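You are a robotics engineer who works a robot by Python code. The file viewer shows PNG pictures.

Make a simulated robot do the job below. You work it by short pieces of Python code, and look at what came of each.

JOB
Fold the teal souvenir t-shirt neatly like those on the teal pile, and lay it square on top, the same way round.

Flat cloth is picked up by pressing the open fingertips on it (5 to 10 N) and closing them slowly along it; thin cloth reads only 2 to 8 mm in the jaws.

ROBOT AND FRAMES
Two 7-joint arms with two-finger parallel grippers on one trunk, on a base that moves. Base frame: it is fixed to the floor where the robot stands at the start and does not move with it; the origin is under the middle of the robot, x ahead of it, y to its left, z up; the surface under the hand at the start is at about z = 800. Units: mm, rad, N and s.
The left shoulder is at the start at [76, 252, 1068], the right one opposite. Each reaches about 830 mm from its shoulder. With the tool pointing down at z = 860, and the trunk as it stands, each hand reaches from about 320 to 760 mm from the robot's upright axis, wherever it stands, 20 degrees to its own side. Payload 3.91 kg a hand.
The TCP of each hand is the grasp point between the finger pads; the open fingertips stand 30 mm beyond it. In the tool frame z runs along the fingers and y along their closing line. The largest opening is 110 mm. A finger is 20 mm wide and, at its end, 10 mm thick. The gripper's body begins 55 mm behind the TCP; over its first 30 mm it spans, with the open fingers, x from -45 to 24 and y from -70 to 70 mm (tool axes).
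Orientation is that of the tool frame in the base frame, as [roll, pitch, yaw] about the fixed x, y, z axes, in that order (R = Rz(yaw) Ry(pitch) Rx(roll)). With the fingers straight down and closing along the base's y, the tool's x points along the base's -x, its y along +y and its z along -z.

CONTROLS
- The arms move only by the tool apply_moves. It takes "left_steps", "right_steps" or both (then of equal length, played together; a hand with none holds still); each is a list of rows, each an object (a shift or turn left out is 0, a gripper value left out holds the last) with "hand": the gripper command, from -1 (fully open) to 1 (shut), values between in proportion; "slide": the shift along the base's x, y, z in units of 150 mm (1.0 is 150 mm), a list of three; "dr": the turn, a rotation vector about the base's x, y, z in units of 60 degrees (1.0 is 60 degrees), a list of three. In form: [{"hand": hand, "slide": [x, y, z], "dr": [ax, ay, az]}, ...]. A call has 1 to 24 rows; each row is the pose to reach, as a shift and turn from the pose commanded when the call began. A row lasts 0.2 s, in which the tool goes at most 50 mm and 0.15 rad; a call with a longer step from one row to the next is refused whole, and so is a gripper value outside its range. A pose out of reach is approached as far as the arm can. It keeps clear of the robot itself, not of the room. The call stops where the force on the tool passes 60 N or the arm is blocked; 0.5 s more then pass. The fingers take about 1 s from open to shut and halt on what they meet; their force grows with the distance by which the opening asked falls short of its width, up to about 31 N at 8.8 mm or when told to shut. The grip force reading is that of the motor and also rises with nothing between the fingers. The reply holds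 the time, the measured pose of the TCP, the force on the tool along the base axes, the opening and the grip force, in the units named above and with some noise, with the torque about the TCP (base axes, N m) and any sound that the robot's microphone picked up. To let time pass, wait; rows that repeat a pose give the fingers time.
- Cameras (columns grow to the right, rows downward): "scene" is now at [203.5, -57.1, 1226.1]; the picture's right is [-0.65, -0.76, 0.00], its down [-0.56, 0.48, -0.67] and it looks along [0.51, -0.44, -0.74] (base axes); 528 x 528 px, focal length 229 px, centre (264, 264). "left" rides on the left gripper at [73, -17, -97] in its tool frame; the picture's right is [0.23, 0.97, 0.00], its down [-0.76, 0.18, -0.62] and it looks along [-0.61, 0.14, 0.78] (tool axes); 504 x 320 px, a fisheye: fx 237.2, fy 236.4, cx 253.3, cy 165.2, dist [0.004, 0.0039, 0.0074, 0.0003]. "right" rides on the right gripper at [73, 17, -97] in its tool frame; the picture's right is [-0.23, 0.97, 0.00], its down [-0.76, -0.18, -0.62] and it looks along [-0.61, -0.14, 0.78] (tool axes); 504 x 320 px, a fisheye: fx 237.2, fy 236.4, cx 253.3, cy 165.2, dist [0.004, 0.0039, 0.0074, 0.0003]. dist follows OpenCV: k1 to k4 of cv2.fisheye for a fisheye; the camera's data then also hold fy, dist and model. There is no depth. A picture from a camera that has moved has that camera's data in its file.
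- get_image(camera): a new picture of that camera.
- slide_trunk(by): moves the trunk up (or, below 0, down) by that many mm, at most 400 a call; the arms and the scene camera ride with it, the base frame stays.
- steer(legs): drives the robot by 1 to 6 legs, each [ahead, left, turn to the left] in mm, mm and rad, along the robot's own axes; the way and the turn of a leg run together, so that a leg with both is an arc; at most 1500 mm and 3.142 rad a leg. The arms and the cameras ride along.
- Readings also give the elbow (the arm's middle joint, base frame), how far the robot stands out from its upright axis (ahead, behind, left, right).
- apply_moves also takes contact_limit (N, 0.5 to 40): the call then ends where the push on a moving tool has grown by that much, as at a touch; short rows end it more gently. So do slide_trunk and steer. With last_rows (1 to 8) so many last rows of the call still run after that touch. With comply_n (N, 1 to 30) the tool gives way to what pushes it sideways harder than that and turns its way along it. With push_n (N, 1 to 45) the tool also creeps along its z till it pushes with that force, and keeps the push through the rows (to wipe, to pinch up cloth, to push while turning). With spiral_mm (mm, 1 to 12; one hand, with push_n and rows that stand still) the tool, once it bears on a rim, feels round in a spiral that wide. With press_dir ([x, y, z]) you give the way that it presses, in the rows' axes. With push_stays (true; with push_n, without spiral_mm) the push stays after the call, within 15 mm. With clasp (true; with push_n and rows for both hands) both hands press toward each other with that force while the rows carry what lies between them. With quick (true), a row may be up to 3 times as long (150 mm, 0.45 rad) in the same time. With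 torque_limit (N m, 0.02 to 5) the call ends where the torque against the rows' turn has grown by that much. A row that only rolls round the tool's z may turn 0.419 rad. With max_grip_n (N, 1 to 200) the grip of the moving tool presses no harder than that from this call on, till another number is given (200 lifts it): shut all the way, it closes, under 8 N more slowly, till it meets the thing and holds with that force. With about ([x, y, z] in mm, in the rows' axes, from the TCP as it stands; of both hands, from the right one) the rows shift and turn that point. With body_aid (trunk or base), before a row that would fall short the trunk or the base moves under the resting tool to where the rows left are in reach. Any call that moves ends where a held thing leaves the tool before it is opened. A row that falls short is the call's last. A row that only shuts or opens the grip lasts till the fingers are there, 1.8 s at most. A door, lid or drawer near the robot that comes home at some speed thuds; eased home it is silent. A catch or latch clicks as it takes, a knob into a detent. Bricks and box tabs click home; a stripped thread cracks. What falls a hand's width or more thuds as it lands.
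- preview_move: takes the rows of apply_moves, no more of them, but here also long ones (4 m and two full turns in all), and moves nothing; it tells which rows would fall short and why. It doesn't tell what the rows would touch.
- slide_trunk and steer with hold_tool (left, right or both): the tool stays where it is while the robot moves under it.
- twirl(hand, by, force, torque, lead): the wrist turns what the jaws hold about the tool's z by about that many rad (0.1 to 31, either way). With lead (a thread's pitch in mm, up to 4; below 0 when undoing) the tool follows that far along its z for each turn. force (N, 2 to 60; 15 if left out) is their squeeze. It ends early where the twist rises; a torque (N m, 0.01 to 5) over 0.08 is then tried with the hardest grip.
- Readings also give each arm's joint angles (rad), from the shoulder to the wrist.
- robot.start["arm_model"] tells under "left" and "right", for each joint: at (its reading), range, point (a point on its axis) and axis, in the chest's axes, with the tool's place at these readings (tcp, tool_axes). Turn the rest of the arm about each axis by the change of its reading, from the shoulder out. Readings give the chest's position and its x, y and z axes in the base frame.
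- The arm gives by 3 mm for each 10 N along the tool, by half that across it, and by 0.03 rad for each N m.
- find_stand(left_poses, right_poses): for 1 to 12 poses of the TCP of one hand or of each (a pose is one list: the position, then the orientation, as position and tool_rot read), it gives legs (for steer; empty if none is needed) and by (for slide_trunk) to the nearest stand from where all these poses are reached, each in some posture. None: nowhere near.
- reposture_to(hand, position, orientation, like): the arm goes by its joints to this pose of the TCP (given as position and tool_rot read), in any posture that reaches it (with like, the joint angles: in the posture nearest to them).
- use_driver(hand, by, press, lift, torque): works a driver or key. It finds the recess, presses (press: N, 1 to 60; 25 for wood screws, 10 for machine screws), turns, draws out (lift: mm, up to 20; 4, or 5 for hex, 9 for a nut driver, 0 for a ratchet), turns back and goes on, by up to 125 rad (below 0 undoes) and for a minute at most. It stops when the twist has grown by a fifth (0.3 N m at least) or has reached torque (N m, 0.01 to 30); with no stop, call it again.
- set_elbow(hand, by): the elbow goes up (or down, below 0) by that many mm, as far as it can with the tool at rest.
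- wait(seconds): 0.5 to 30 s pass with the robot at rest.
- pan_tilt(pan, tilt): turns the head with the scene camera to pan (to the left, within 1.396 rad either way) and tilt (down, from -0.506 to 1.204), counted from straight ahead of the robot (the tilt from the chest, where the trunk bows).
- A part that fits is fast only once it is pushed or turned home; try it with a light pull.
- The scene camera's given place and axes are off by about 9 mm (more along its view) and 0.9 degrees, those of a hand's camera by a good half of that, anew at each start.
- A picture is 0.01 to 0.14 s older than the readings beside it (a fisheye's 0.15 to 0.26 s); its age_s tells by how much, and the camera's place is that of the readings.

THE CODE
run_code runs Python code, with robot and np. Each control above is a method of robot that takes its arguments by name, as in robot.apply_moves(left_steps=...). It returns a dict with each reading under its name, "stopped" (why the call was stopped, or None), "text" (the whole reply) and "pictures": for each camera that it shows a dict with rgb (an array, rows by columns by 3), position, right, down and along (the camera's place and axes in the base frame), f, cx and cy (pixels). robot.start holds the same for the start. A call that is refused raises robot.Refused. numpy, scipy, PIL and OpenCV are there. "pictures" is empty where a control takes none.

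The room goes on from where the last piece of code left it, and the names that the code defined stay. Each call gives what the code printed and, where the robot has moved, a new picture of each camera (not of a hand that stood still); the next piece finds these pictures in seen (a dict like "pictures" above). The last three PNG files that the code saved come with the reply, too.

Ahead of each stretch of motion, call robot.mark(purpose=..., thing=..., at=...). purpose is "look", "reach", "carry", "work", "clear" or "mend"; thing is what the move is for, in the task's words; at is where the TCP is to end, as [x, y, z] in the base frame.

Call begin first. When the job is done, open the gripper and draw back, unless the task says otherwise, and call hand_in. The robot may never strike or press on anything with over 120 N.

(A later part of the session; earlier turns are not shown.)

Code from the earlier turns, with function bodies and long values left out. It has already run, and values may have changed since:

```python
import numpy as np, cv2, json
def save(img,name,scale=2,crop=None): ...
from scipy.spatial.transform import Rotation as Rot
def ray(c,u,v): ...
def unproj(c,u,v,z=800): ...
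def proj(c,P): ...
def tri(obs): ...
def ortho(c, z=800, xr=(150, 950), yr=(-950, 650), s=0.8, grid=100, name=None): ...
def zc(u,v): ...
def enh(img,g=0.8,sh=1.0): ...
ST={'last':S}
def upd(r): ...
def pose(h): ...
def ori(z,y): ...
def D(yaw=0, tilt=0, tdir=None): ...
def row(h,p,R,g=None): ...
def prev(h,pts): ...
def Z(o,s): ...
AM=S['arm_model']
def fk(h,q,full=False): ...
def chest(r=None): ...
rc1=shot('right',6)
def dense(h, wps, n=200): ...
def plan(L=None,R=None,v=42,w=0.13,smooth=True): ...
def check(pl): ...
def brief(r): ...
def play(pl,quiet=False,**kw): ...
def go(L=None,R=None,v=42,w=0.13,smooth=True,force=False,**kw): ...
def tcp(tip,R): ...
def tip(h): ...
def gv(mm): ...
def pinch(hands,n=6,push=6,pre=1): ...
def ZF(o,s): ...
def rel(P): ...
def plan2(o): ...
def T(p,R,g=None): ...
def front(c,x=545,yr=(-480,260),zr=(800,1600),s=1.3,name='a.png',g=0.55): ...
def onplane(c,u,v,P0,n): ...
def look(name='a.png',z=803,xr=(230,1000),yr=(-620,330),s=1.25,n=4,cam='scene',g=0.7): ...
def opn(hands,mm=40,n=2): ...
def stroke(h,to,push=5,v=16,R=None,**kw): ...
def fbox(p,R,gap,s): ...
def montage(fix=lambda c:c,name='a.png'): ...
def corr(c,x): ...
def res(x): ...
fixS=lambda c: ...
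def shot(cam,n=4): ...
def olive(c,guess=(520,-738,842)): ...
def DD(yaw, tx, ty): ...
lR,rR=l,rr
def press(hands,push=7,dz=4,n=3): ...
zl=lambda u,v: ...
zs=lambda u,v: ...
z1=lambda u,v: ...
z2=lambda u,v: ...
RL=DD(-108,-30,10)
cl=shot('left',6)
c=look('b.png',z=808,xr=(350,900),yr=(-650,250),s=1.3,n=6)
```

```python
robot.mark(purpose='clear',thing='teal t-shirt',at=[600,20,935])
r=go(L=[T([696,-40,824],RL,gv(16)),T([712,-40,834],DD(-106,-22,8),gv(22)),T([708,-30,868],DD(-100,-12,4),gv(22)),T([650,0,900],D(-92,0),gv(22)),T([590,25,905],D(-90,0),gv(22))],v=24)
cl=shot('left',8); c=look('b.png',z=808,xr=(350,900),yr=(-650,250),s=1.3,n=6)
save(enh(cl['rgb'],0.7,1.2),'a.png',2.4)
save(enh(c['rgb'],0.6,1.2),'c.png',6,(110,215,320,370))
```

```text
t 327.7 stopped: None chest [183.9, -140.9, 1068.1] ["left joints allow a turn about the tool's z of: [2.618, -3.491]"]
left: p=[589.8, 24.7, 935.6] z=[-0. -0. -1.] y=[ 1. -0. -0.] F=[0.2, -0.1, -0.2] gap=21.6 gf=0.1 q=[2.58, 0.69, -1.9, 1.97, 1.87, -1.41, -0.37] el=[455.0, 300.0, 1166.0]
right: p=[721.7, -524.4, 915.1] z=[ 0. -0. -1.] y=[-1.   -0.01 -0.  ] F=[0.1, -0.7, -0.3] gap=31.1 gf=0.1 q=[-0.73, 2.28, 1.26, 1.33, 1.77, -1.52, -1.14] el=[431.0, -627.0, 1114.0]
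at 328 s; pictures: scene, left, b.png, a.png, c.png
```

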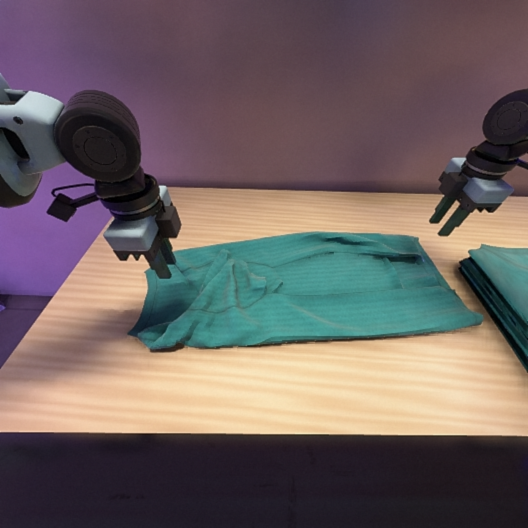

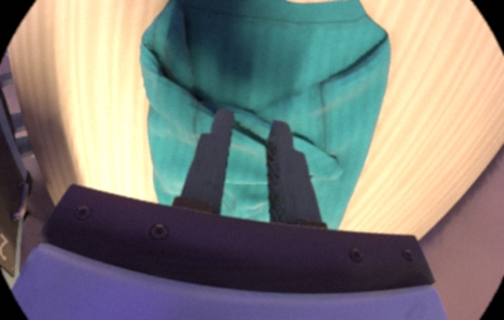

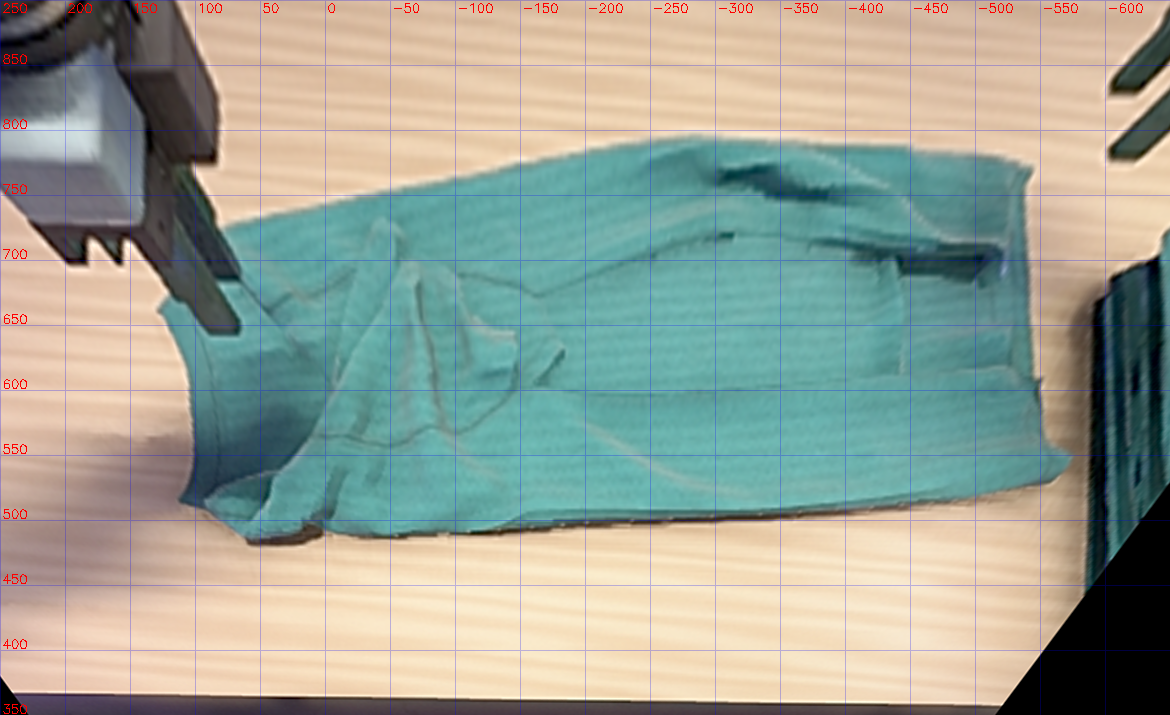

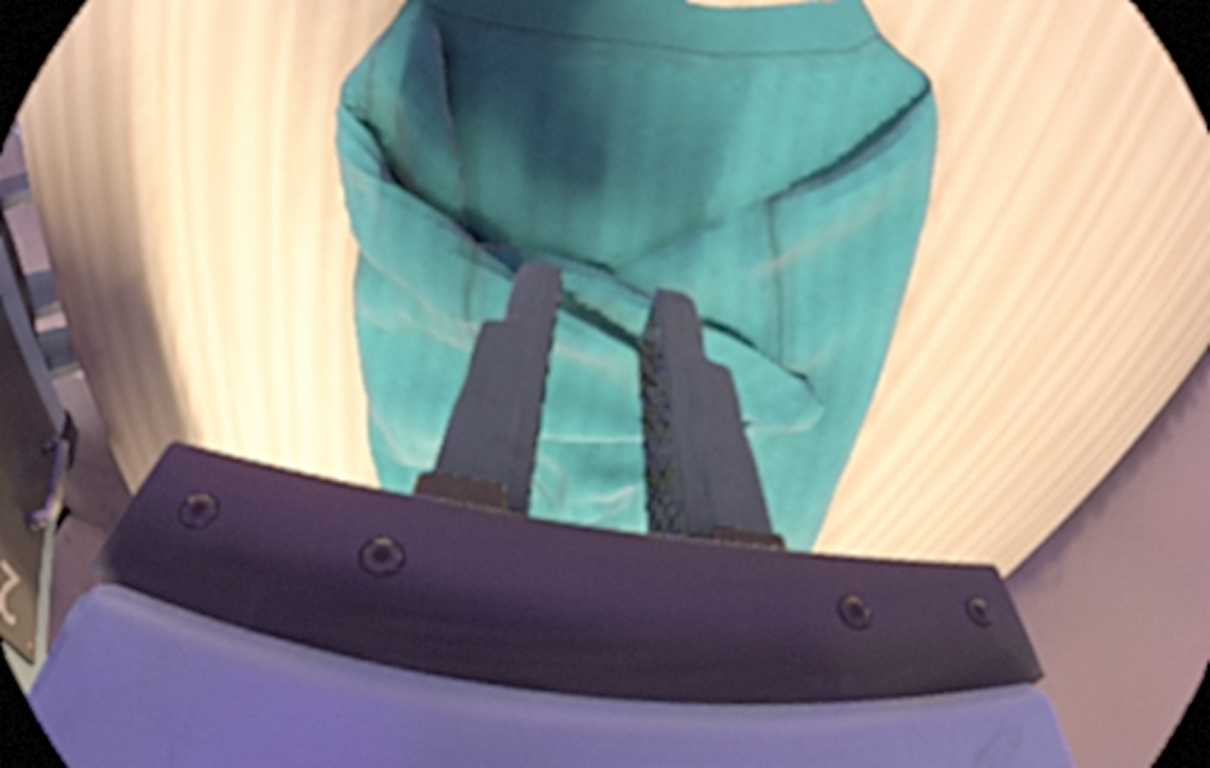

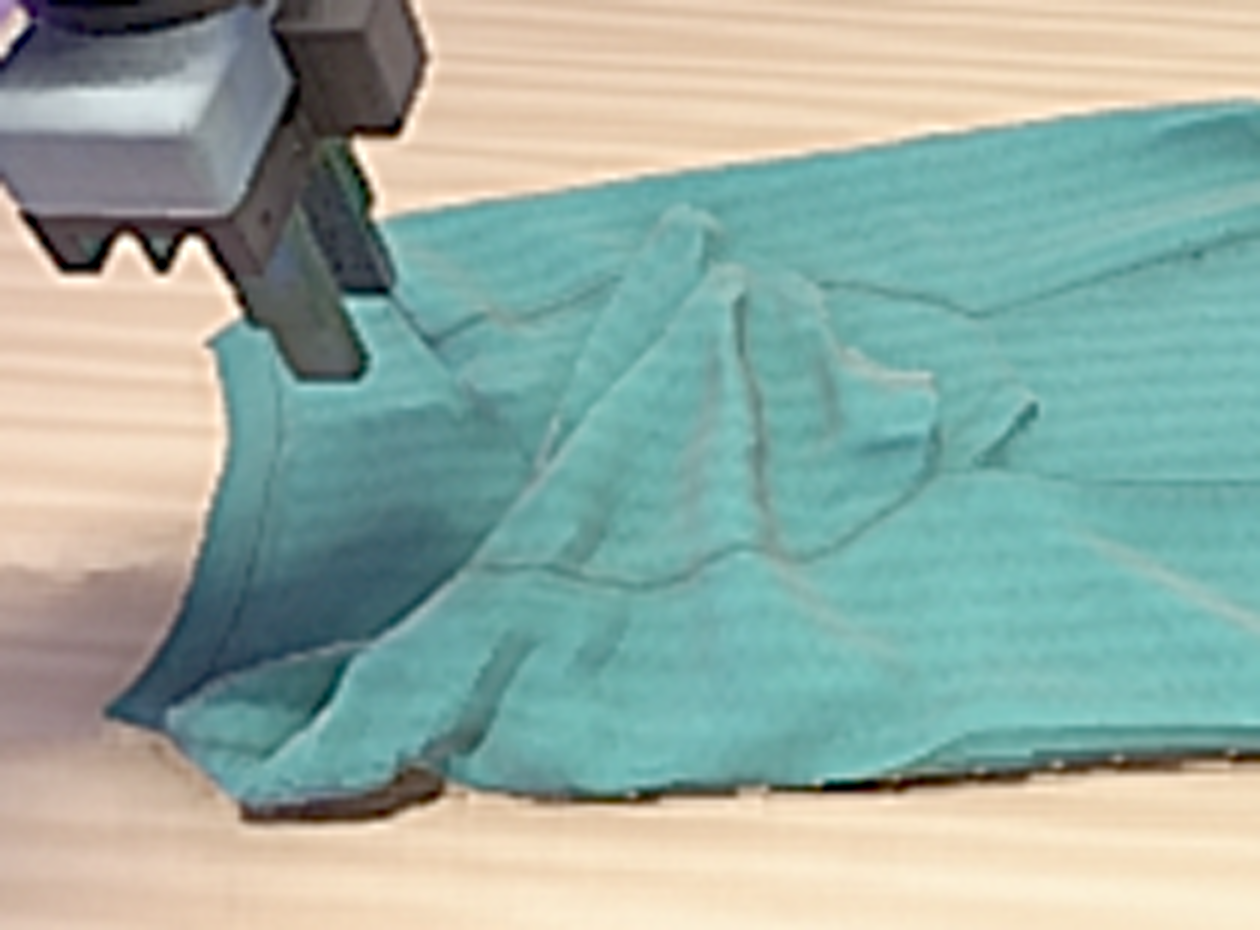

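```python
zl=lambda u,v:(cl,u/2.4,v/2.4); zs=lambda u,v:(c,110+u/6,215+v/6)
for a,b in (((342,105),(243,808)),((470,245),(480,568)),((470,322),(560,565)),((822,412),(690,207)),((772,200),(435,343)),((612,270),(540,465)),((357,245),(435,765)),((425,8),(168,715)),((745,424),(735,268))):
    print(a,b,tri([zl(*a),zs(*b)]))
cle=dict(cl); cle['rgb']=enh(cl['rgb'],0.7,1.5)
ortho(cle,815,(440,780),(-200,150),3,50,'a.png')
cr=shot('right',8); cre=dict(cr); cre['rgb']=enh(cr['rgb'],0.7,1)
ortho(cre,808,(480,830),(-620,-250),3,50,'b.png')
```

```text
(342, 105) (243, 808) (array([479.8,  51. , 822.7]), array([1.3, 1.3]))
(470, 245) (480, 568) (array([ 5.446e+02, -5.000e-01,  8.332e+02]), array([6., 6.]))
(470, 322) (560, 565) (array([546. , -29.3, 838.1]), array([2., 2.]))
(822, 412) (690, 207) (array([718.3, -51. , 820.8]), array([0.7, 0.7]))
(772, 200) (435, 343) (array([656.7,  41. , 809.1]), array([1.4, 1.4]))
(612, 270) (540, 465) (array([600.4,  -7.8, 810.2]), array([2.3, 2.3]))
(357, 245) (435, 765) (array([490.4,  -4.1, 829.4]), array([2.5, 2.5]))
(425, 8) (168, 715) (array([508.5,  88.2, 816.4]), array([1.8, 1.8]))
(745, 424) (735, 268) (array([684.7, -70.9, 818.6]), array([1.6, 1.6]))
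at 328 s; pictures: a.png, b.png
```

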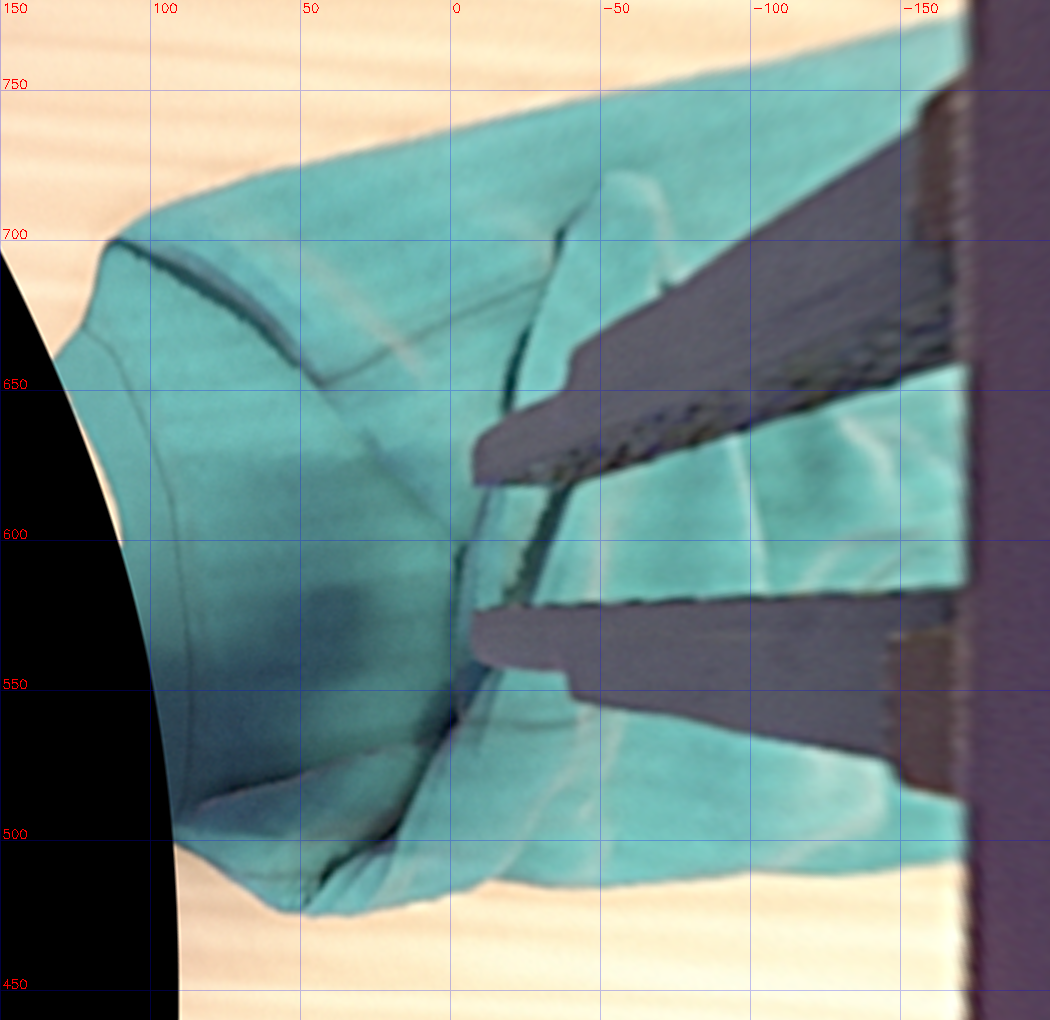

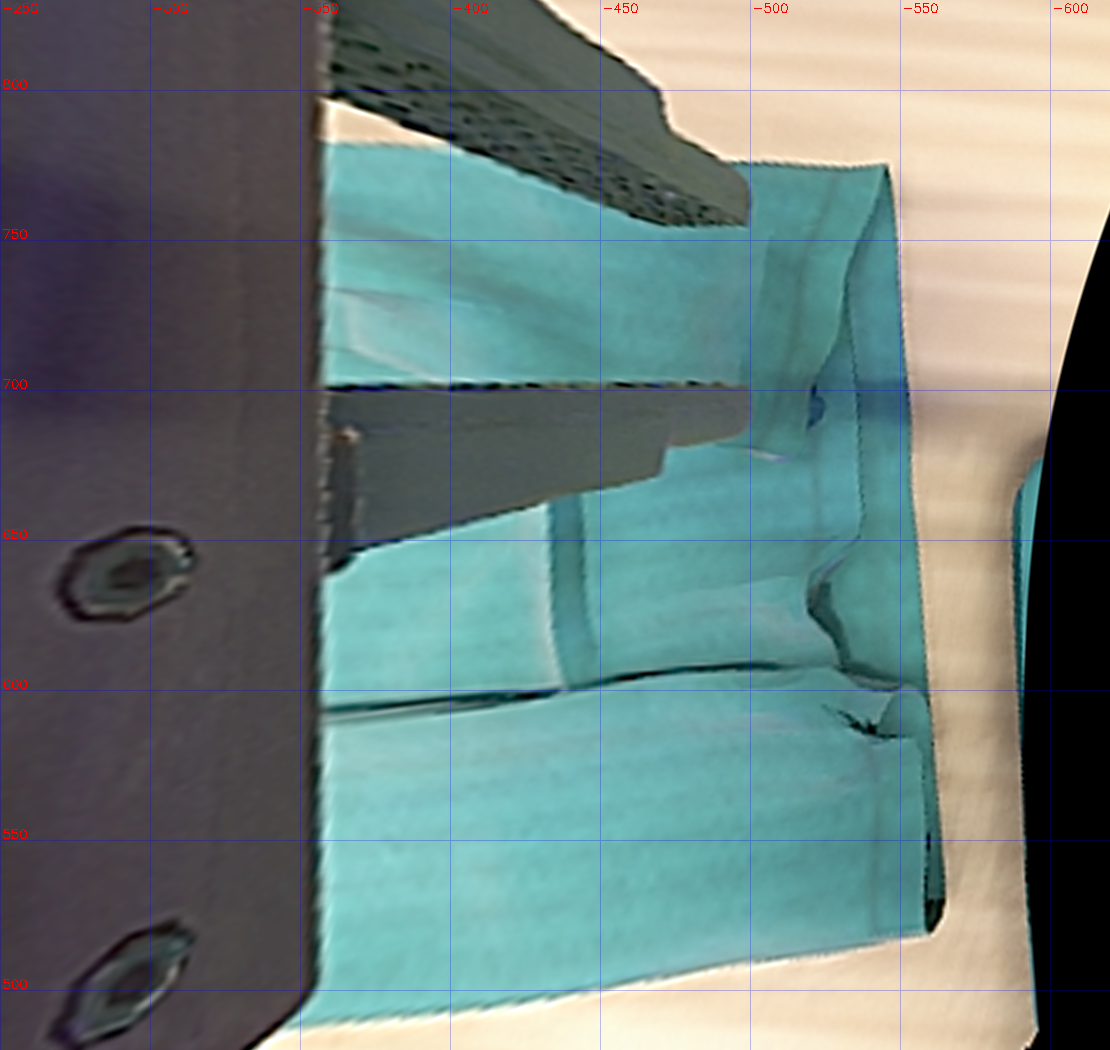

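```python
am=robot.start['arm_model']
import json
for h in ('left','right'):
    print(h)
    m=am[h]
    print(json.dumps(m)[:1800])
```

```text
left
{"at": [2.68851, 0.14521, -1.47934, 1.46957, 2.11482, -1.77203, 1.41058], "range": [[-1.15192, 2.96706], [-0.40143, 2.56563], [-2.56563, 2.56563], [0.03491, 2.51327], [-2.86234, 2.86234], [-2.00713, 2.00713], [-3.00197, 3.00197]], "point": [[20.0, 182.0, 0.0], [20.0, 252.0, 0.0], [63.2, 266.5, 88.8], [163.6, 270.6, 301.2], [179.0, 183.0, 352.6], [184.2, -18.7, 406.6], [213.4, -19.1, 360.0]], "axis": [[0.0, -1.0, 0.0], [-0.8991, 0.0, 0.4377], [-0.4331, -0.1447, -0.8896], [0.9011, -0.0904, -0.424], [-0.0249, 0.9657, -0.2586], [-0.8367, -0.1616, -0.5232], [-0.5311, 0.0062, 0.8473]], "slides": [false, false, false, false, false, false, false], "tcp": [285.1, -19.9, 245.6], "tool_axes": [[-0.8473, -0.0022, -0.5311], [0.0015, 1.0, -0.0064], [0.5311, -0.0062, -0.8473]]}
right
{"at": [0.82764, 2.16927, 0.00297, 1.84516, 2.21692, -1.68215, 0.22323], "range": [[-1.15192, 2.96706], [-0.40143, 2.56563], [-2.56563, 2.56563], [0.03491, 2.51327], [-2.86234, 2.86234], [-2.00713, 2.00713], [-3.00197, 3.00197]], "point": [[20.0, -182.0, 0.0], [20.0, -252.0, 0.0], [-21.4, -334.5, 38.1], [-97.8, -526.9, 149.0], [-29.4, -528.6, 225.7], [129.7, -481.5, 352.5], [158.8, -481.3, 305.9]], "axis": [[0.0, -1.0, 0.0], [-0.6766, 0.0, -0.7364], [-0.4149, -0.8262, 0.3812], [-0.6104, 0.5634, 0.5567], [0.7619, 0.2255, 0.6071], [0.1947, -0.9738, 0.1175], [0.5292, 0.0034, -0.8485]], "slides": [false, false, false, false, false, false, false], "tcp": [230.3, -480.8, 191.3], "tool_axes": [[-0.8485, -0.0062, -0.5292], [-0.007, 1.0, -0.0003], [0.5292, 0.0034, -0.8485]]}
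at 328 s; pictures: none, as the robot has not moved
```

```python
from scipy.optimize import least_squares
CHA=np.array(ST['last']['chest axes']).T
def chest(b):
    Rz=Rot.from_euler('z',b[2]).as_matrix()
    R0=Rot.from_euler('z',-ST['last']['robot x, y, heading'][2]).as_matrix()@CHA
    return np.array([b[0],b[1],0])+Rz@np.array([61.4,0,ST['last']['chest position'][2]]),Rz@R0
RG=np.array(AM['left']['range'])
def ik(h,tp,R,b,q0,marg=0.06):
    pc,Rc=chest(b); p=Rc.T@(tcp(tp,R)-pc); Rt=Rc.T@R.as_matrix()
    lo,hi=RG[:,0]+marg,RG[:,1]-marg; lo[3]=0.35
    q0=np.clip(q0,lo+1e-3,hi-1e-3)
    def f(q):
        a,B=fk(h,q); return np.r_[(a-p)/100,Rot.from_matrix(B@Rt.T).as_rotvec()*2,0.01*(q-q0)]
    s=least_squares(f,q0,bounds=(lo,hi),max_nfev=60)
    a,B,pts,_=fk(h,s.x,True)
    return s.x,np.linalg.norm(a-p),np.degrees(Rot.from_matrix(B@Rt.T).magnitude()),(pts@Rc.T+pc)
qL=np.array(ST['last']['left_joint angles']); qR=np.array(ST['last']['right_joint angles'])
rng=np.random.default_rng(0)
def fams(h,tp,R,b,n=25):
    out=[]
    for i in range(n):
        q,e,a,pts=ik(h,tp,R,b,rng.uniform(RG[:,0],RG[:,1]))
        if e<2 and a<1: out.append((q,pts))
    for q,pts in sorted(out,key=lambda o:o[0][1]): print(q.round(2),'el',pts[3].round(),'wr',pts[5].round())
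print('R pick, camera -y'); fams('right',[530,-525,803],DD(92,0,25),(123,-560,0))
print('R pick, camera +y'); fams('right',[530,-525,803],DD(-88,0,35),(123,-560,0))
print('L pick'); fams('left',[760,-518,803],DD(-88,0,35),(123,-560,0),15)
```

```text
R pick, camera -y
[ 2.85 -0.03 -2.51  2.04 -0.35  0.16  2.29] el [ 468. -785. 1255.] wr [ 530. -618. 1002.]
[ 2.85 -0.03 -2.51  2.04 -0.34  0.16  2.29] el [ 468. -785. 1255.] wr [ 530. -618. 1002.]
[ 1.2   0.09 -0.75  2.04  0.89 -1.95 -0.36] el [ 415. -822.  802.] wr [ 530. -618. 1002.]
[ 1.2   0.09 -0.75  2.04 -2.25  1.95  2.78] el [ 415. -822.  802.] wr [ 530. -618. 1002.]
[ 1.24  0.13 -0.79  2.04  0.93 -1.9  -0.32] el [ 423. -834.  810.] wr [ 530. -618. 1002.]
[ 1.39  0.25 -0.96  2.04  1.08 -1.73 -0.2 ] el [ 452. -873.  847.] wr [ 530. -618. 1002.]
[ 1.4   0.26 -0.97  2.04 -2.06  1.71  2.94] el [ 454. -875.  849.] wr [ 530. -618. 1002.]
[ 1.56  0.35 -1.13  2.04  1.19 -1.55 -0.12] el [ 476. -901.  892.] wr [ 530. -618. 1002.]
R pick, camera +y
[ 1.01 -0.   -0.55  2.09  0.81 -1.95  2.58] el [ 365. -797.  767.] wr [ 530. -651.  983.]
[ 1.01 -0.   -0.55  2.09  0.81 -1.95  2.58] el [ 365. -797.  767.] wr [ 530. -651.  983.]
[ 1.08  0.11 -0.64  2.09 -2.23  1.84 -0.46] el [ 385. -832.  780.] wr [ 530. -651.  983.]
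[ 2.73  0.13 -2.48  2.09  2.8  -0.05  2.13] el [ 488. -840. 1224.] wr [ 530. -651.  983.]
[ 2.68  0.2  -2.41  2.09  1.95 -0.12  2.94] el [ 495. -861. 1207.] wr [ 530. -651.  983.]
[ 1.2   0.24 -0.78  2.09 -2.12  1.68 -0.35] el [ 410. -872.  805.] wr [ 530. -651.  983.]
[ 1.47  0.43 -1.08  2.09  1.19 -1.38  2.94] el [ 453. -929.  874.] wr [ 530. -651.  983.]
[ 1.47  0.43 -1.08  2.09  1.2  -1.38  2.94] el [ 453. -929.  874.] wr [ 530. -651.  983.]
[ 1.47  0.43 -1.08  2.09  1.2  -1.38  2.94] el [ 453. -930.  874.] wr [ 530. -651.  983.]
[ 1.47  0.43 -1.08  2.09  1.2  -1.38  2.94] el [ 453. -930.  874.] wr [ 530. -651.  983.]
[ 2.28  0.47 -1.96  2.09 -1.65  0.61  0.  ] el [ 507. -940. 1089.] wr [ 530. -651.  983.]
[ 2.11  0.52 -1.78  2.09 -1.71  0.78 -0.02] el [ 503. -953. 1042.] wr [ 530. -651.  983.]
[ 1.94  0.53 -1.59  2.09 -1.77  0.94 -0.06] el [ 495. -957.  997.] wr [ 530. -651.  983.]
L pick
at 328 s; pictures: none, as the robot has not moved
```

```python
P=robot.start['pictures']
print(P.keys()); 
save(P['scene']['rgb'],'a.png',2)
save(np.vstack([enh(P['left']['rgb'],0.6,0),enh(P['right']['rgb'],0.6,0)]),'b.png',1.8)
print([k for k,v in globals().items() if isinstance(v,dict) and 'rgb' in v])
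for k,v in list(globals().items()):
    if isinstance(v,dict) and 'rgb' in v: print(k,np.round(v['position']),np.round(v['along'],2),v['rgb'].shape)
print(robot.start.get('text','')[:1200])
```

```text
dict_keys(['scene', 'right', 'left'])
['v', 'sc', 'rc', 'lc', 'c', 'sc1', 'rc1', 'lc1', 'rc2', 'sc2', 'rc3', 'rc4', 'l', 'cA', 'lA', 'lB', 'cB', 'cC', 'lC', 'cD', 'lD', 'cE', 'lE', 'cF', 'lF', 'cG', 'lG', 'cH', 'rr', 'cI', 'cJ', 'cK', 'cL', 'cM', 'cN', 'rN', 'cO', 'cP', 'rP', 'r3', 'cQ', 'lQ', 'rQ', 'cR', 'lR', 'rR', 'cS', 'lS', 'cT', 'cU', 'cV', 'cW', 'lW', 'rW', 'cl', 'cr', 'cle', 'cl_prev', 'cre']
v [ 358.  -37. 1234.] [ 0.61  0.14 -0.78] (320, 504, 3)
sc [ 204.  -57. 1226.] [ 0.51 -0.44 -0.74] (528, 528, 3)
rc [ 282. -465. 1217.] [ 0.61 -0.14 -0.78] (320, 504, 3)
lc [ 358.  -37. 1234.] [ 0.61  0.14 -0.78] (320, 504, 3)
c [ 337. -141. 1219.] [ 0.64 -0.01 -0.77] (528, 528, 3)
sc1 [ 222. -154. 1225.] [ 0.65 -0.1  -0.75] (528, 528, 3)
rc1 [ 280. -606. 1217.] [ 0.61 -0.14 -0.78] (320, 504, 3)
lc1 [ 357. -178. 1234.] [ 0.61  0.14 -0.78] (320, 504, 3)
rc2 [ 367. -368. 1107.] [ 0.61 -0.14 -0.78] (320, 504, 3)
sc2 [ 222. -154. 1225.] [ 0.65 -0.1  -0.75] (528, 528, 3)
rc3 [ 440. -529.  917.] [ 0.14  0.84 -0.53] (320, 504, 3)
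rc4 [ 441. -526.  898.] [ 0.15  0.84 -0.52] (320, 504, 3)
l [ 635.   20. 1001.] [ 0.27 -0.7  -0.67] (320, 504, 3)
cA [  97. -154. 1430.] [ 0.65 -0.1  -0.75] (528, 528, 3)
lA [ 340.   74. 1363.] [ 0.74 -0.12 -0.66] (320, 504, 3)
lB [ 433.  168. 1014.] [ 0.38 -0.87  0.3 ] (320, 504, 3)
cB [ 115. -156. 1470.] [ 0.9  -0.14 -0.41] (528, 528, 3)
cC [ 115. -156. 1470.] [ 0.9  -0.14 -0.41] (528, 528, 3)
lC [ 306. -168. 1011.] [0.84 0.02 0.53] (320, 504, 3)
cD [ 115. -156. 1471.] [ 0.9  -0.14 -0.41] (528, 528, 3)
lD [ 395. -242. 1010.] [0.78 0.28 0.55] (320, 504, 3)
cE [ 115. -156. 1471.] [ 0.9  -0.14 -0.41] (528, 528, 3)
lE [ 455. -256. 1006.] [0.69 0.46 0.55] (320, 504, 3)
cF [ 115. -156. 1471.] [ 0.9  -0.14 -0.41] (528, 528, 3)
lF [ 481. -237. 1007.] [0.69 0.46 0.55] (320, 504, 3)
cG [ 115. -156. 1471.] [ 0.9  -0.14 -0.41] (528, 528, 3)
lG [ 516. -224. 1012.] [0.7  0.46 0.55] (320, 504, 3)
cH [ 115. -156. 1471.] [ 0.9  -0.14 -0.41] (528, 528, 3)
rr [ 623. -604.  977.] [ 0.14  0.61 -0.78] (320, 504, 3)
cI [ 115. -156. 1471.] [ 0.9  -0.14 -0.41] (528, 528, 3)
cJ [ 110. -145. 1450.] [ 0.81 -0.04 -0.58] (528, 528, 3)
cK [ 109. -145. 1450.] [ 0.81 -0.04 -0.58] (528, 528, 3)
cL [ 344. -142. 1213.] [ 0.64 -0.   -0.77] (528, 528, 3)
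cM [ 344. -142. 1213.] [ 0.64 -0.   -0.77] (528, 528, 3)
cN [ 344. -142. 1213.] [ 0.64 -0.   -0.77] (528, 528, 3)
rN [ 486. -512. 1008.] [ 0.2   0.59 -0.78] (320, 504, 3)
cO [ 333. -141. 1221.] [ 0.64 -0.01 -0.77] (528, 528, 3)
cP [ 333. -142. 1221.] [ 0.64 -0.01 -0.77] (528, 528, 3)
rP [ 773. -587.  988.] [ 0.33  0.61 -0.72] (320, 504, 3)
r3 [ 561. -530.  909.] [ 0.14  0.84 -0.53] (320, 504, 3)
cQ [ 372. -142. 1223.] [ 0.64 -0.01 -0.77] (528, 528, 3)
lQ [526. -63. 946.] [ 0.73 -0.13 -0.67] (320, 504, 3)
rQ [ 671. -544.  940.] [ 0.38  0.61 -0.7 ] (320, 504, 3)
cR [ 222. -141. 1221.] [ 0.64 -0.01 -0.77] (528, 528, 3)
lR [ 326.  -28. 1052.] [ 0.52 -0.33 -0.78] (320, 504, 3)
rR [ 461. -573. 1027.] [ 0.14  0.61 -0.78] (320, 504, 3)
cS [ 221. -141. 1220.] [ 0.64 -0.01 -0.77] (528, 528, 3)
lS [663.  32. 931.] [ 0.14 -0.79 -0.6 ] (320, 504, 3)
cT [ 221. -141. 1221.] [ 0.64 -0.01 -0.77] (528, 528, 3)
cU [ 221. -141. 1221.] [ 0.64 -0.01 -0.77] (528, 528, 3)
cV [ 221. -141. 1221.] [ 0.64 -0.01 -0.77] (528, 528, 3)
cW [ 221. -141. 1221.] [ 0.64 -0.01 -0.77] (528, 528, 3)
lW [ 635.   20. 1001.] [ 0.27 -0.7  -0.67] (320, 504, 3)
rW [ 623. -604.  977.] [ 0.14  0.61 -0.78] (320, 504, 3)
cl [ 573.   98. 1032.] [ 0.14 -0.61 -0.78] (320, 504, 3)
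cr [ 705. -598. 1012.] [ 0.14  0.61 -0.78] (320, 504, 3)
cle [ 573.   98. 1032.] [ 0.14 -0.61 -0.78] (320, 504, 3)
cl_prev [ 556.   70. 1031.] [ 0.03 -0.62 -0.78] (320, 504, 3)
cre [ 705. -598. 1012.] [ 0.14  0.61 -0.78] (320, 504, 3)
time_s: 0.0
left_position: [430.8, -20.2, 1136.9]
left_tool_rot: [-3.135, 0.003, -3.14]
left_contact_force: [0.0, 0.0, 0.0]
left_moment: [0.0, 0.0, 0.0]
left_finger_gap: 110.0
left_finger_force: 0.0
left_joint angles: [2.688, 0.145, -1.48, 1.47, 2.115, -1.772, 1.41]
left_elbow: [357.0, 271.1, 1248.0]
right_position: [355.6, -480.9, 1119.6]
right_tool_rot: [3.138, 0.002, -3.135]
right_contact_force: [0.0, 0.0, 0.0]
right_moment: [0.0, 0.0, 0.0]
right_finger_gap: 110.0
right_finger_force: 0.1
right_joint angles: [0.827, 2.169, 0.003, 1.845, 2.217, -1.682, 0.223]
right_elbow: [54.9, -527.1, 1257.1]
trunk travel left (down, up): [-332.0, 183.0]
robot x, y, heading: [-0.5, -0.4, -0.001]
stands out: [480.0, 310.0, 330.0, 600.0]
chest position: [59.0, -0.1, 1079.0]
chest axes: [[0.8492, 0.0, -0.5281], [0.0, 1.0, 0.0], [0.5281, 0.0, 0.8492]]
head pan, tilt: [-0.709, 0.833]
at 328 s; pictures: a.png, b.png
```

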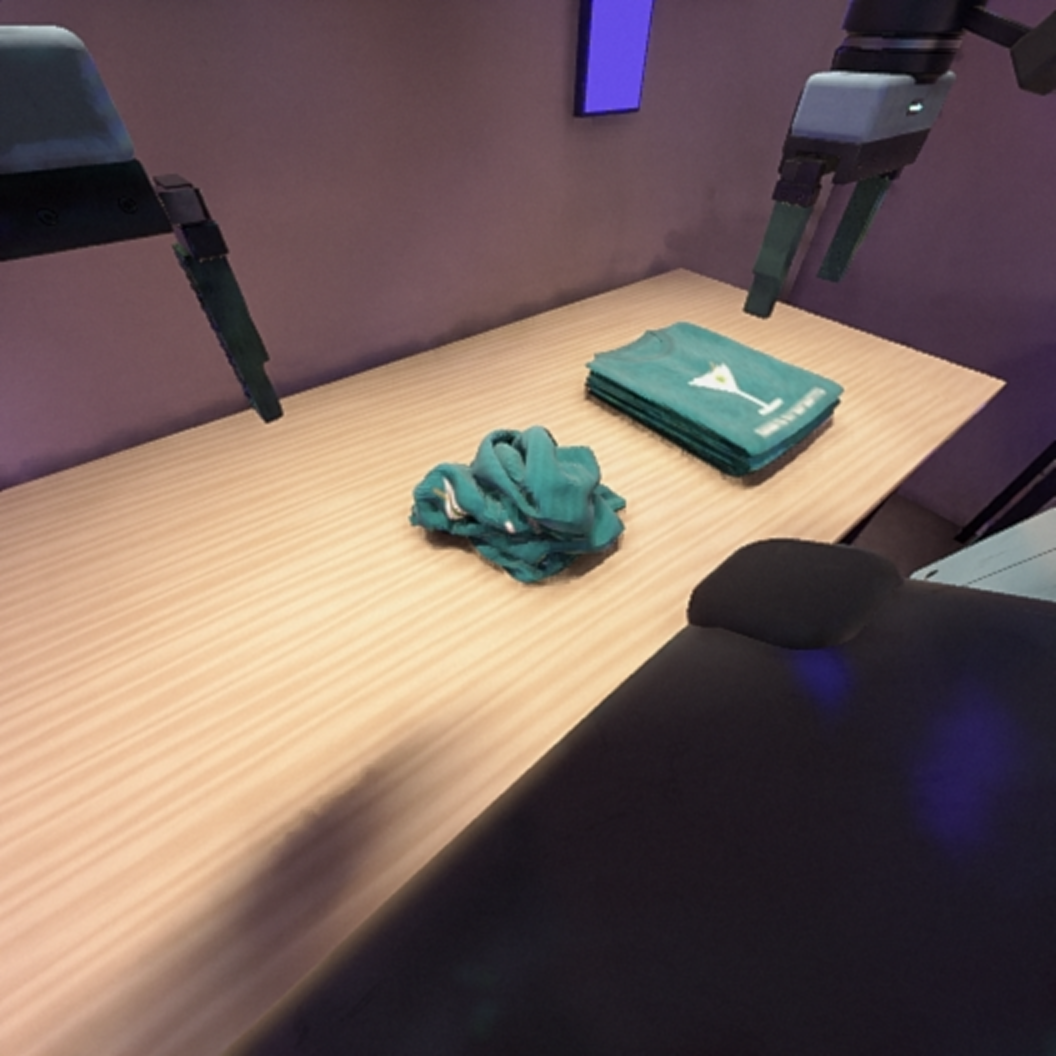

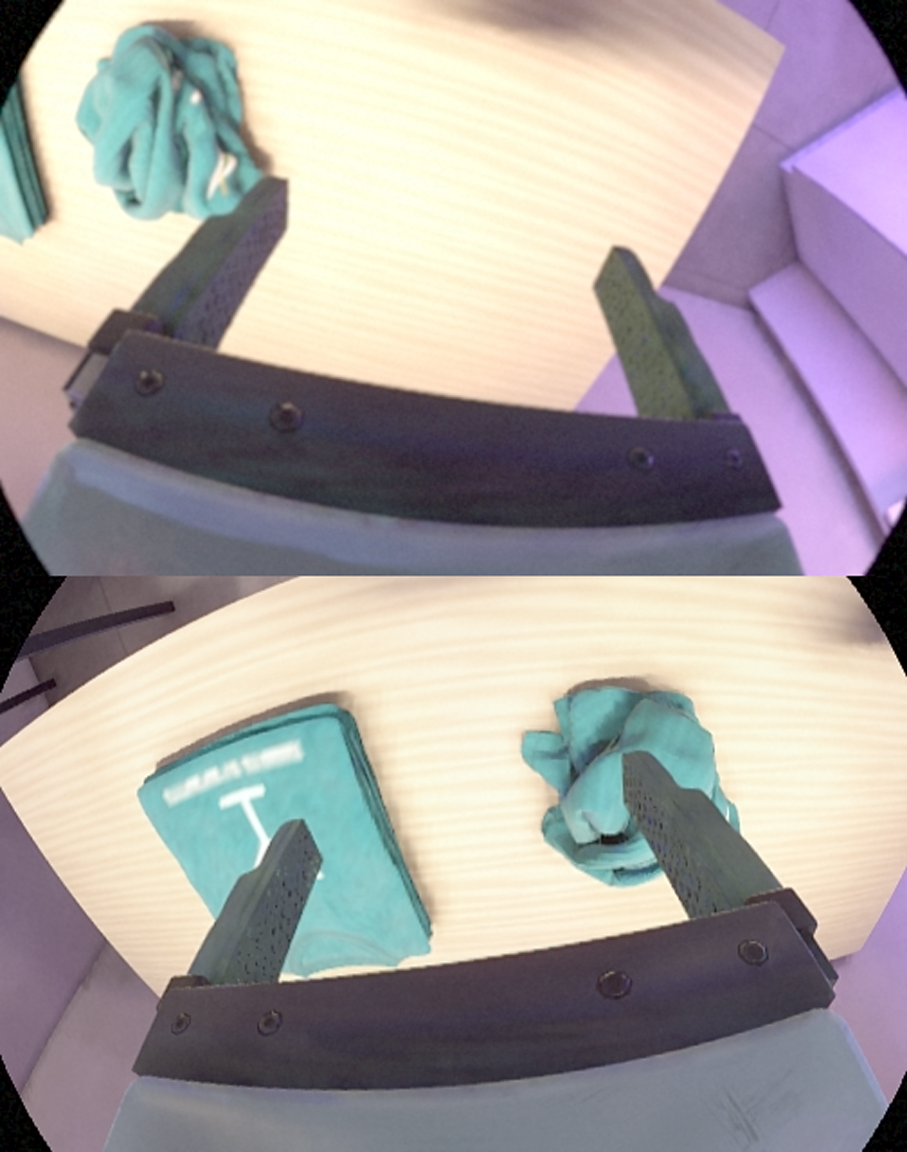

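```python
s0=fixS(P['scene']) if False else P['scene']; r0=P['right']; l0=P['left']
print('table right near corner',unproj(s0,1006/2,382/2,800),'far',unproj(s0,682/2,268/2,800))
print('left near corner',unproj(l0,785/1.8,48/1.8,800))
for uv in ((172,30),(55,108)): print('foot',unproj(r0,uv[0]/1.8,uv[1]/1.8,0))
print('scene foot',unproj(s0,960/2,540/2,0))
for z in (750,600,400,200,0): print('scene leg z',z,unproj(s0,880/2,508/2,z),unproj(s0,850/2,540/2,z))
save(enh(P['scene']['rgb'],0.5,0),'a.png',6,(380,170,528,320))
save(enh(rc1['rgb'],0.5,0),'b.png',2.4)
save(enh(lR['rgb'],0.6,0),'c.png',2.4)
```

```text
table right near corner [  212.11024236 -1177.07066      800.        ] far [  928.25371861 -1204.57100017   800.        ]
left near corner [259.92576639 317.28907288 800.        ]
foot [   40.89384886 -1272.86512298     0.        ]
foot [   31.59600636 -1907.13013546     0.        ]
scene foot [   13.4060633  -1902.43979574     0.        ]
scene leg z 750 [ 227.14318167 -754.8250146   750.        ] [ 227.8308767  -659.29396575  750.        ]
scene leg z 600 [ 234.59219921 -974.65016098  600.        ] [ 235.49655935 -849.02111311  600.        ]
scene leg z 400 [  244.5242226  -1267.75035615   400.        ] [  245.71746953 -1101.99064294   400.        ]
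scene leg z 200 [  254.45624598 -1560.85055132   200.        ] [  255.93837972 -1354.96017276   200.        ]
scene leg z 0 [  264.38826937 -1853.95074649     0.        ] [  266.15928991 -1607.92970258     0.        ]
at 328 s; pictures: a.png, b.png, c.png
```

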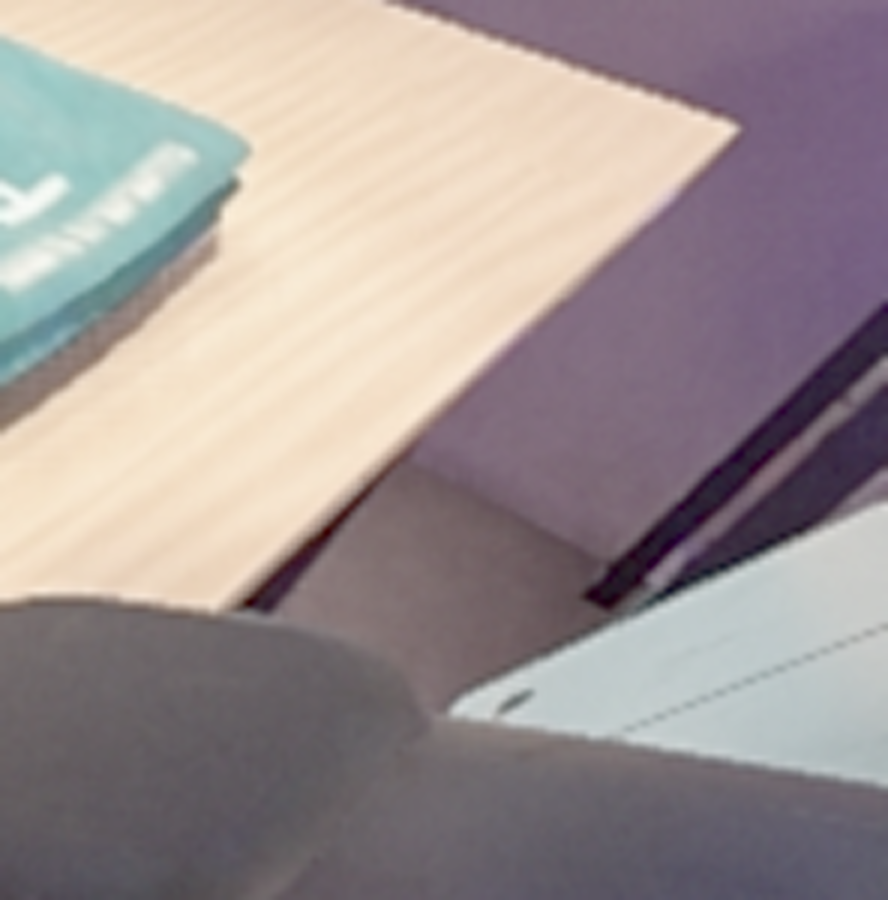

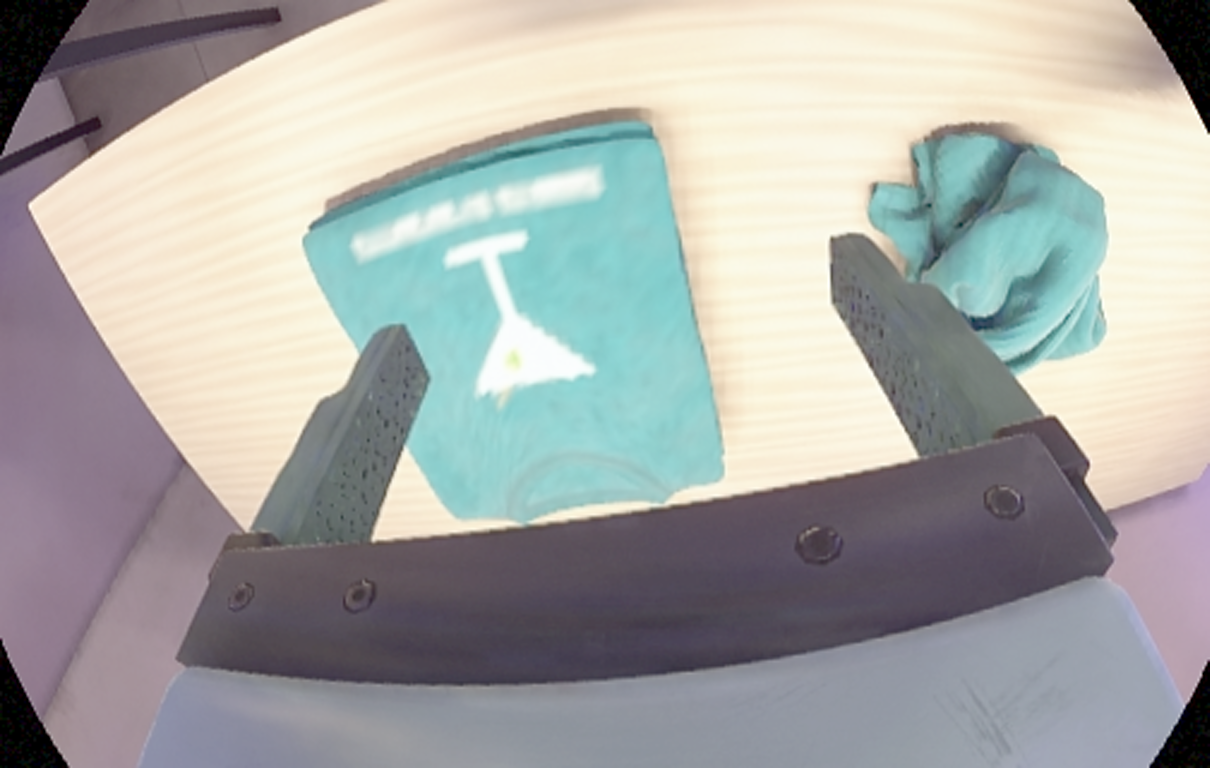

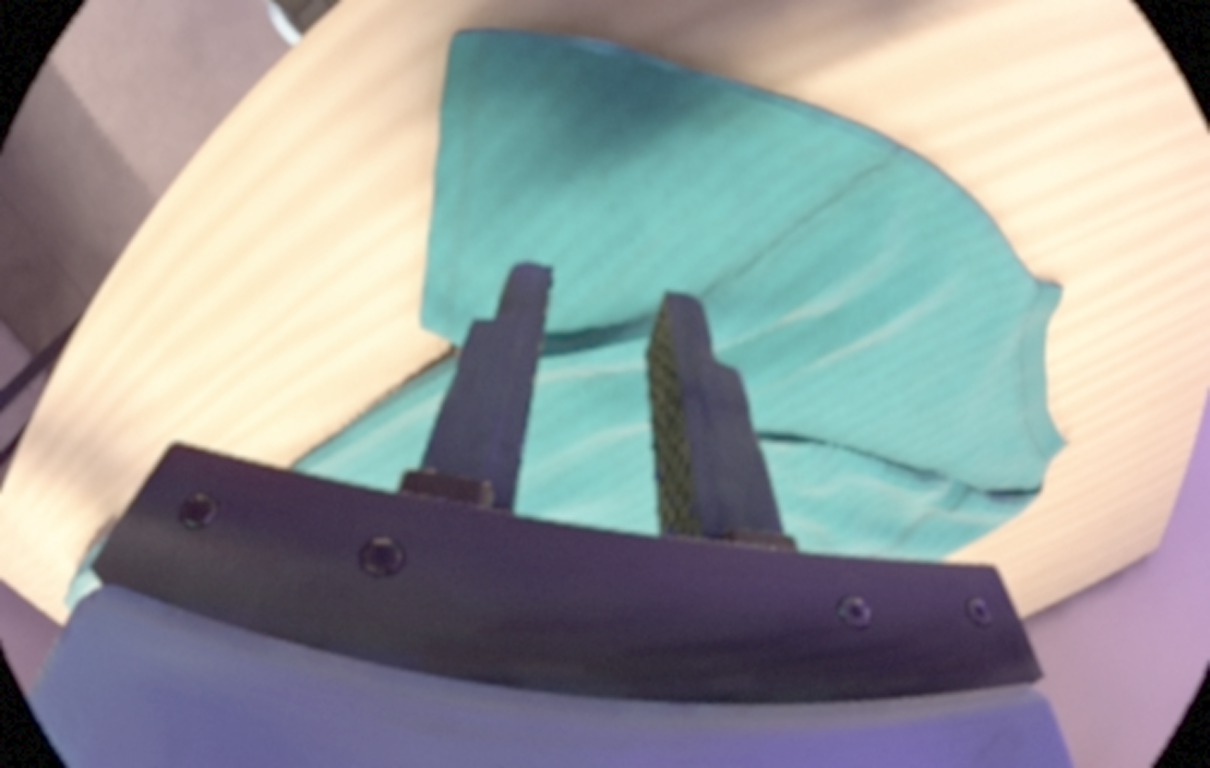

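```python
def camat(p,z,y,tmpl):
    z=np.array(z,float);z/=np.linalg.norm(z);y=np.array(y,float);y-=z*(y@z);y/=np.linalg.norm(y);x=np.cross(y,z);M=np.c_[x,y,z]
    d=dict(tmpl);d['position']=np.array(p)+M@[73,-17,-97];d['right']=M@[0.23,0.97,0];d['down']=M@[-0.76,0.18,-0.62];d['along']=M@[-0.61,0.14,0.78];return d
k1=camat([273.5,-97.5,837.5],[-0.1,0,-0.99],[0.99,0,-0.1],cl)
k2=camat([336.1,-70.6,861.0],[-0.21,0,-0.98],[0.98,0.08,-0.21],cl)
k3=camat([325.1,-61.8,837.6],[0,0,-1],[1,0,0],cl)
for z in (0,200,400):
    print(z,'plate',unproj(k1,490/2.4,130/2.4,z).round(),'hub',unproj(k1,470/2.4,195/2.4,z).round(),'hub2',unproj(k1,500/2.4,20/2.4,z).round(),'root',unproj(k1,110/2.4,230/2.4,z).round(),'root2',unproj(k1,90/2.4,70/2.4,z).round())
print(tri([(k1,290/2.4,222/2.4),(k2,262/2.2,184/2.2)]),tri([(k1,360/2.4,213/2.4),(k2,322/2.2,185/2.2)]))
print(robot.find_stand(left_poses=[list(tcp([698,81,822],DD(-76,0,-45)))+list(DD(-76,0,-45).as_euler('xyz'))],right_poses=[list(tcp([502,21,835],DD(104,0,-45)))+list(DD(104,0,-45).as_euler('xyz'))]))
```

```text
0 plate [  21. -260.    0.] hub [   3. -385.    0.] hub2 [  4. -71.   0.] root [-981. -616.    0.] root2 [-976. -207.    0.]
200 plate [  73. -210.  200.] hub [  59. -308.  200.] hub2 [ 60. -61. 200.] root [-715. -489.  200.] root2 [-711. -168.  200.]
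400 plate [ 126. -159.  400.] hub [ 115. -231.  400.] hub2 [116. -51. 400.] root [-448. -363.  400.] root2 [-445. -129.  400.]
(array([  32.7, -201.2,  597.1]), array([0.8, 0.8])) (array([  61.9, -213. ,  537. ]), array([1.7, 1.7]))
{'stopped': None, 'text': 'legs: [[75.0, 75.0, 0.0], [0.0, 0.0, 0.262]]\nby: 100.0', 'legs': [[75.0, 75.0, 0.0], [0.0, 0.0, 0.262]], 'by': 100.0, 'pictures': {}}
at 328 s; pictures: scene
```

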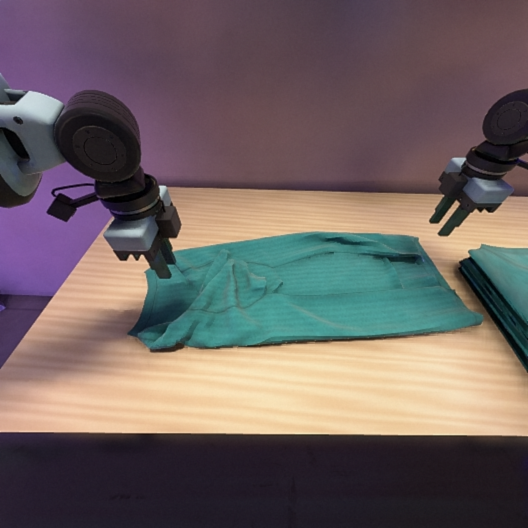

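```python
qRn=np.array([2.2,0.55,-1.8,1.9,1.4,-1.1,-0.1])
def window(name,Lp,Rp,bx=150,ys=range(-800,251,50)):
    s=''
    for by in ys:
        ok=''
        for h,(tp,R),q0 in (('left',Lp,qL),('right',Rp,qRn)):
            q,e,a,pts=ik(h,tp,R,(bx,by,0),q0)
            ok+=h[0].upper() if e<2 and a<1 else '-'
        if ok=='LR': s+=' %d'%by
    print(name,s)
window('pick 20',([762,-518,803],DD(-88,0,20)),([526,-525,803],DD(92,0,20)))
window('pick 30',([762,-518,803],DD(-88,0,30)),([526,-525,803],DD(92,0,20)))
window('up',([738,-380,990],DD(-84,0,0)),([535,-395,990],DD(96,0,0)))
window('over',([715,-50,1000],DD(-80,0,-25)),([515,-95,1000],DD(100,0,-25)))
window('land',([698,81,822],DD(-76,0,-42)),([502,21,835],DD(104,0,-45)))
```

```text
pick 20  -750 -700 -650 -600 -550 -500
pick 30  -750 -700 -650 -600 -550
up  -550 -500 -450 -400 -350 -300
over  -150 -100 -50 0 50 100 150
land  50 100 150 200 250
at 328 s; pictures: none, as the robot has not moved
```

```python
RRh=DD(92,0,20); tpR=[526,-548,875]
q,e,a,pts=ik('right',tpR,RRh,(122.7,-140.7,0),np.array([2.3,0.95,-1.9,1.8,1.5,-1.1,-0.6]))
print(q.round(2),e,a,pts.round())
robot.mark(purpose='reach',thing='hem corners of the teal t-shirt',at=list(map(float,tcp(tpR,RRh).round())))
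try:
    r=upd(robot.reposture_to(hand='right',position=list(map(float,tcp(tpR,RRh))),orientation=list(map(float,RRh.as_euler('xyz'))),like=list(map(float,q))))
    brief(r); print(r['text'][:300])
except robot.Refused as ex: print('refused',ex)
```

```text
[ 2.42  1.55 -1.78  1.99  1.92 -1.49 -1.18] 0.0035536851021223293 0.0012492943964800371 [[ 200. -323. 1057.]
 [ 200. -393. 1057.]
 [ 201. -493. 1058.]
 [ 235. -725. 1062.]
 [ 337. -711. 1069.]
 [ 526. -623. 1082.]
 [ 526. -604. 1030.]]
t 335.4 stopped: None chest [183.5, -141.0, 1069.2] []
left: p=[590.1, 24.7, 935.5] z=[-0.01  0.   -1.  ] y=[ 1.   -0.   -0.01] F=[0.0, -0.1, 0.2] gap=21.6 gf=0.1 q=[2.58, 0.69, -1.9, 1.97, 1.87, -1.41, -0.37] el=[456.0, 299.0, 1167.0]
right: p=[525.9, -558.6, 903.6] z=[-0.    0.34 -0.94] y=[-1.   -0.03 -0.01] F=[0.5, 0.7, -0.2] gap=31.1 gf=0.1 q=[1.86, 1.55, -1.22, 1.98, 1.92, -1.5, -1.17] el=[236.0, -725.0, 1059.0]
time_s: 335.4
left_position: [590.1, 24.7, 935.5]
left_tool_rot: [-3.136, 0.0, 1.569]
left_contact_force: [0.0, -0.1, 0.2]
left_moment: [0.02, 0.0, 0.0]
left_finger_gap: 21.6
left_finger_force: 0.1
left_joint angles: [2.576, 0.688, -1.901, 1.97, 1.871, -1.408, -0.368]
left_elbow: [455.9, 299.1, 1167
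at 335 s; pictures: scene, right
```

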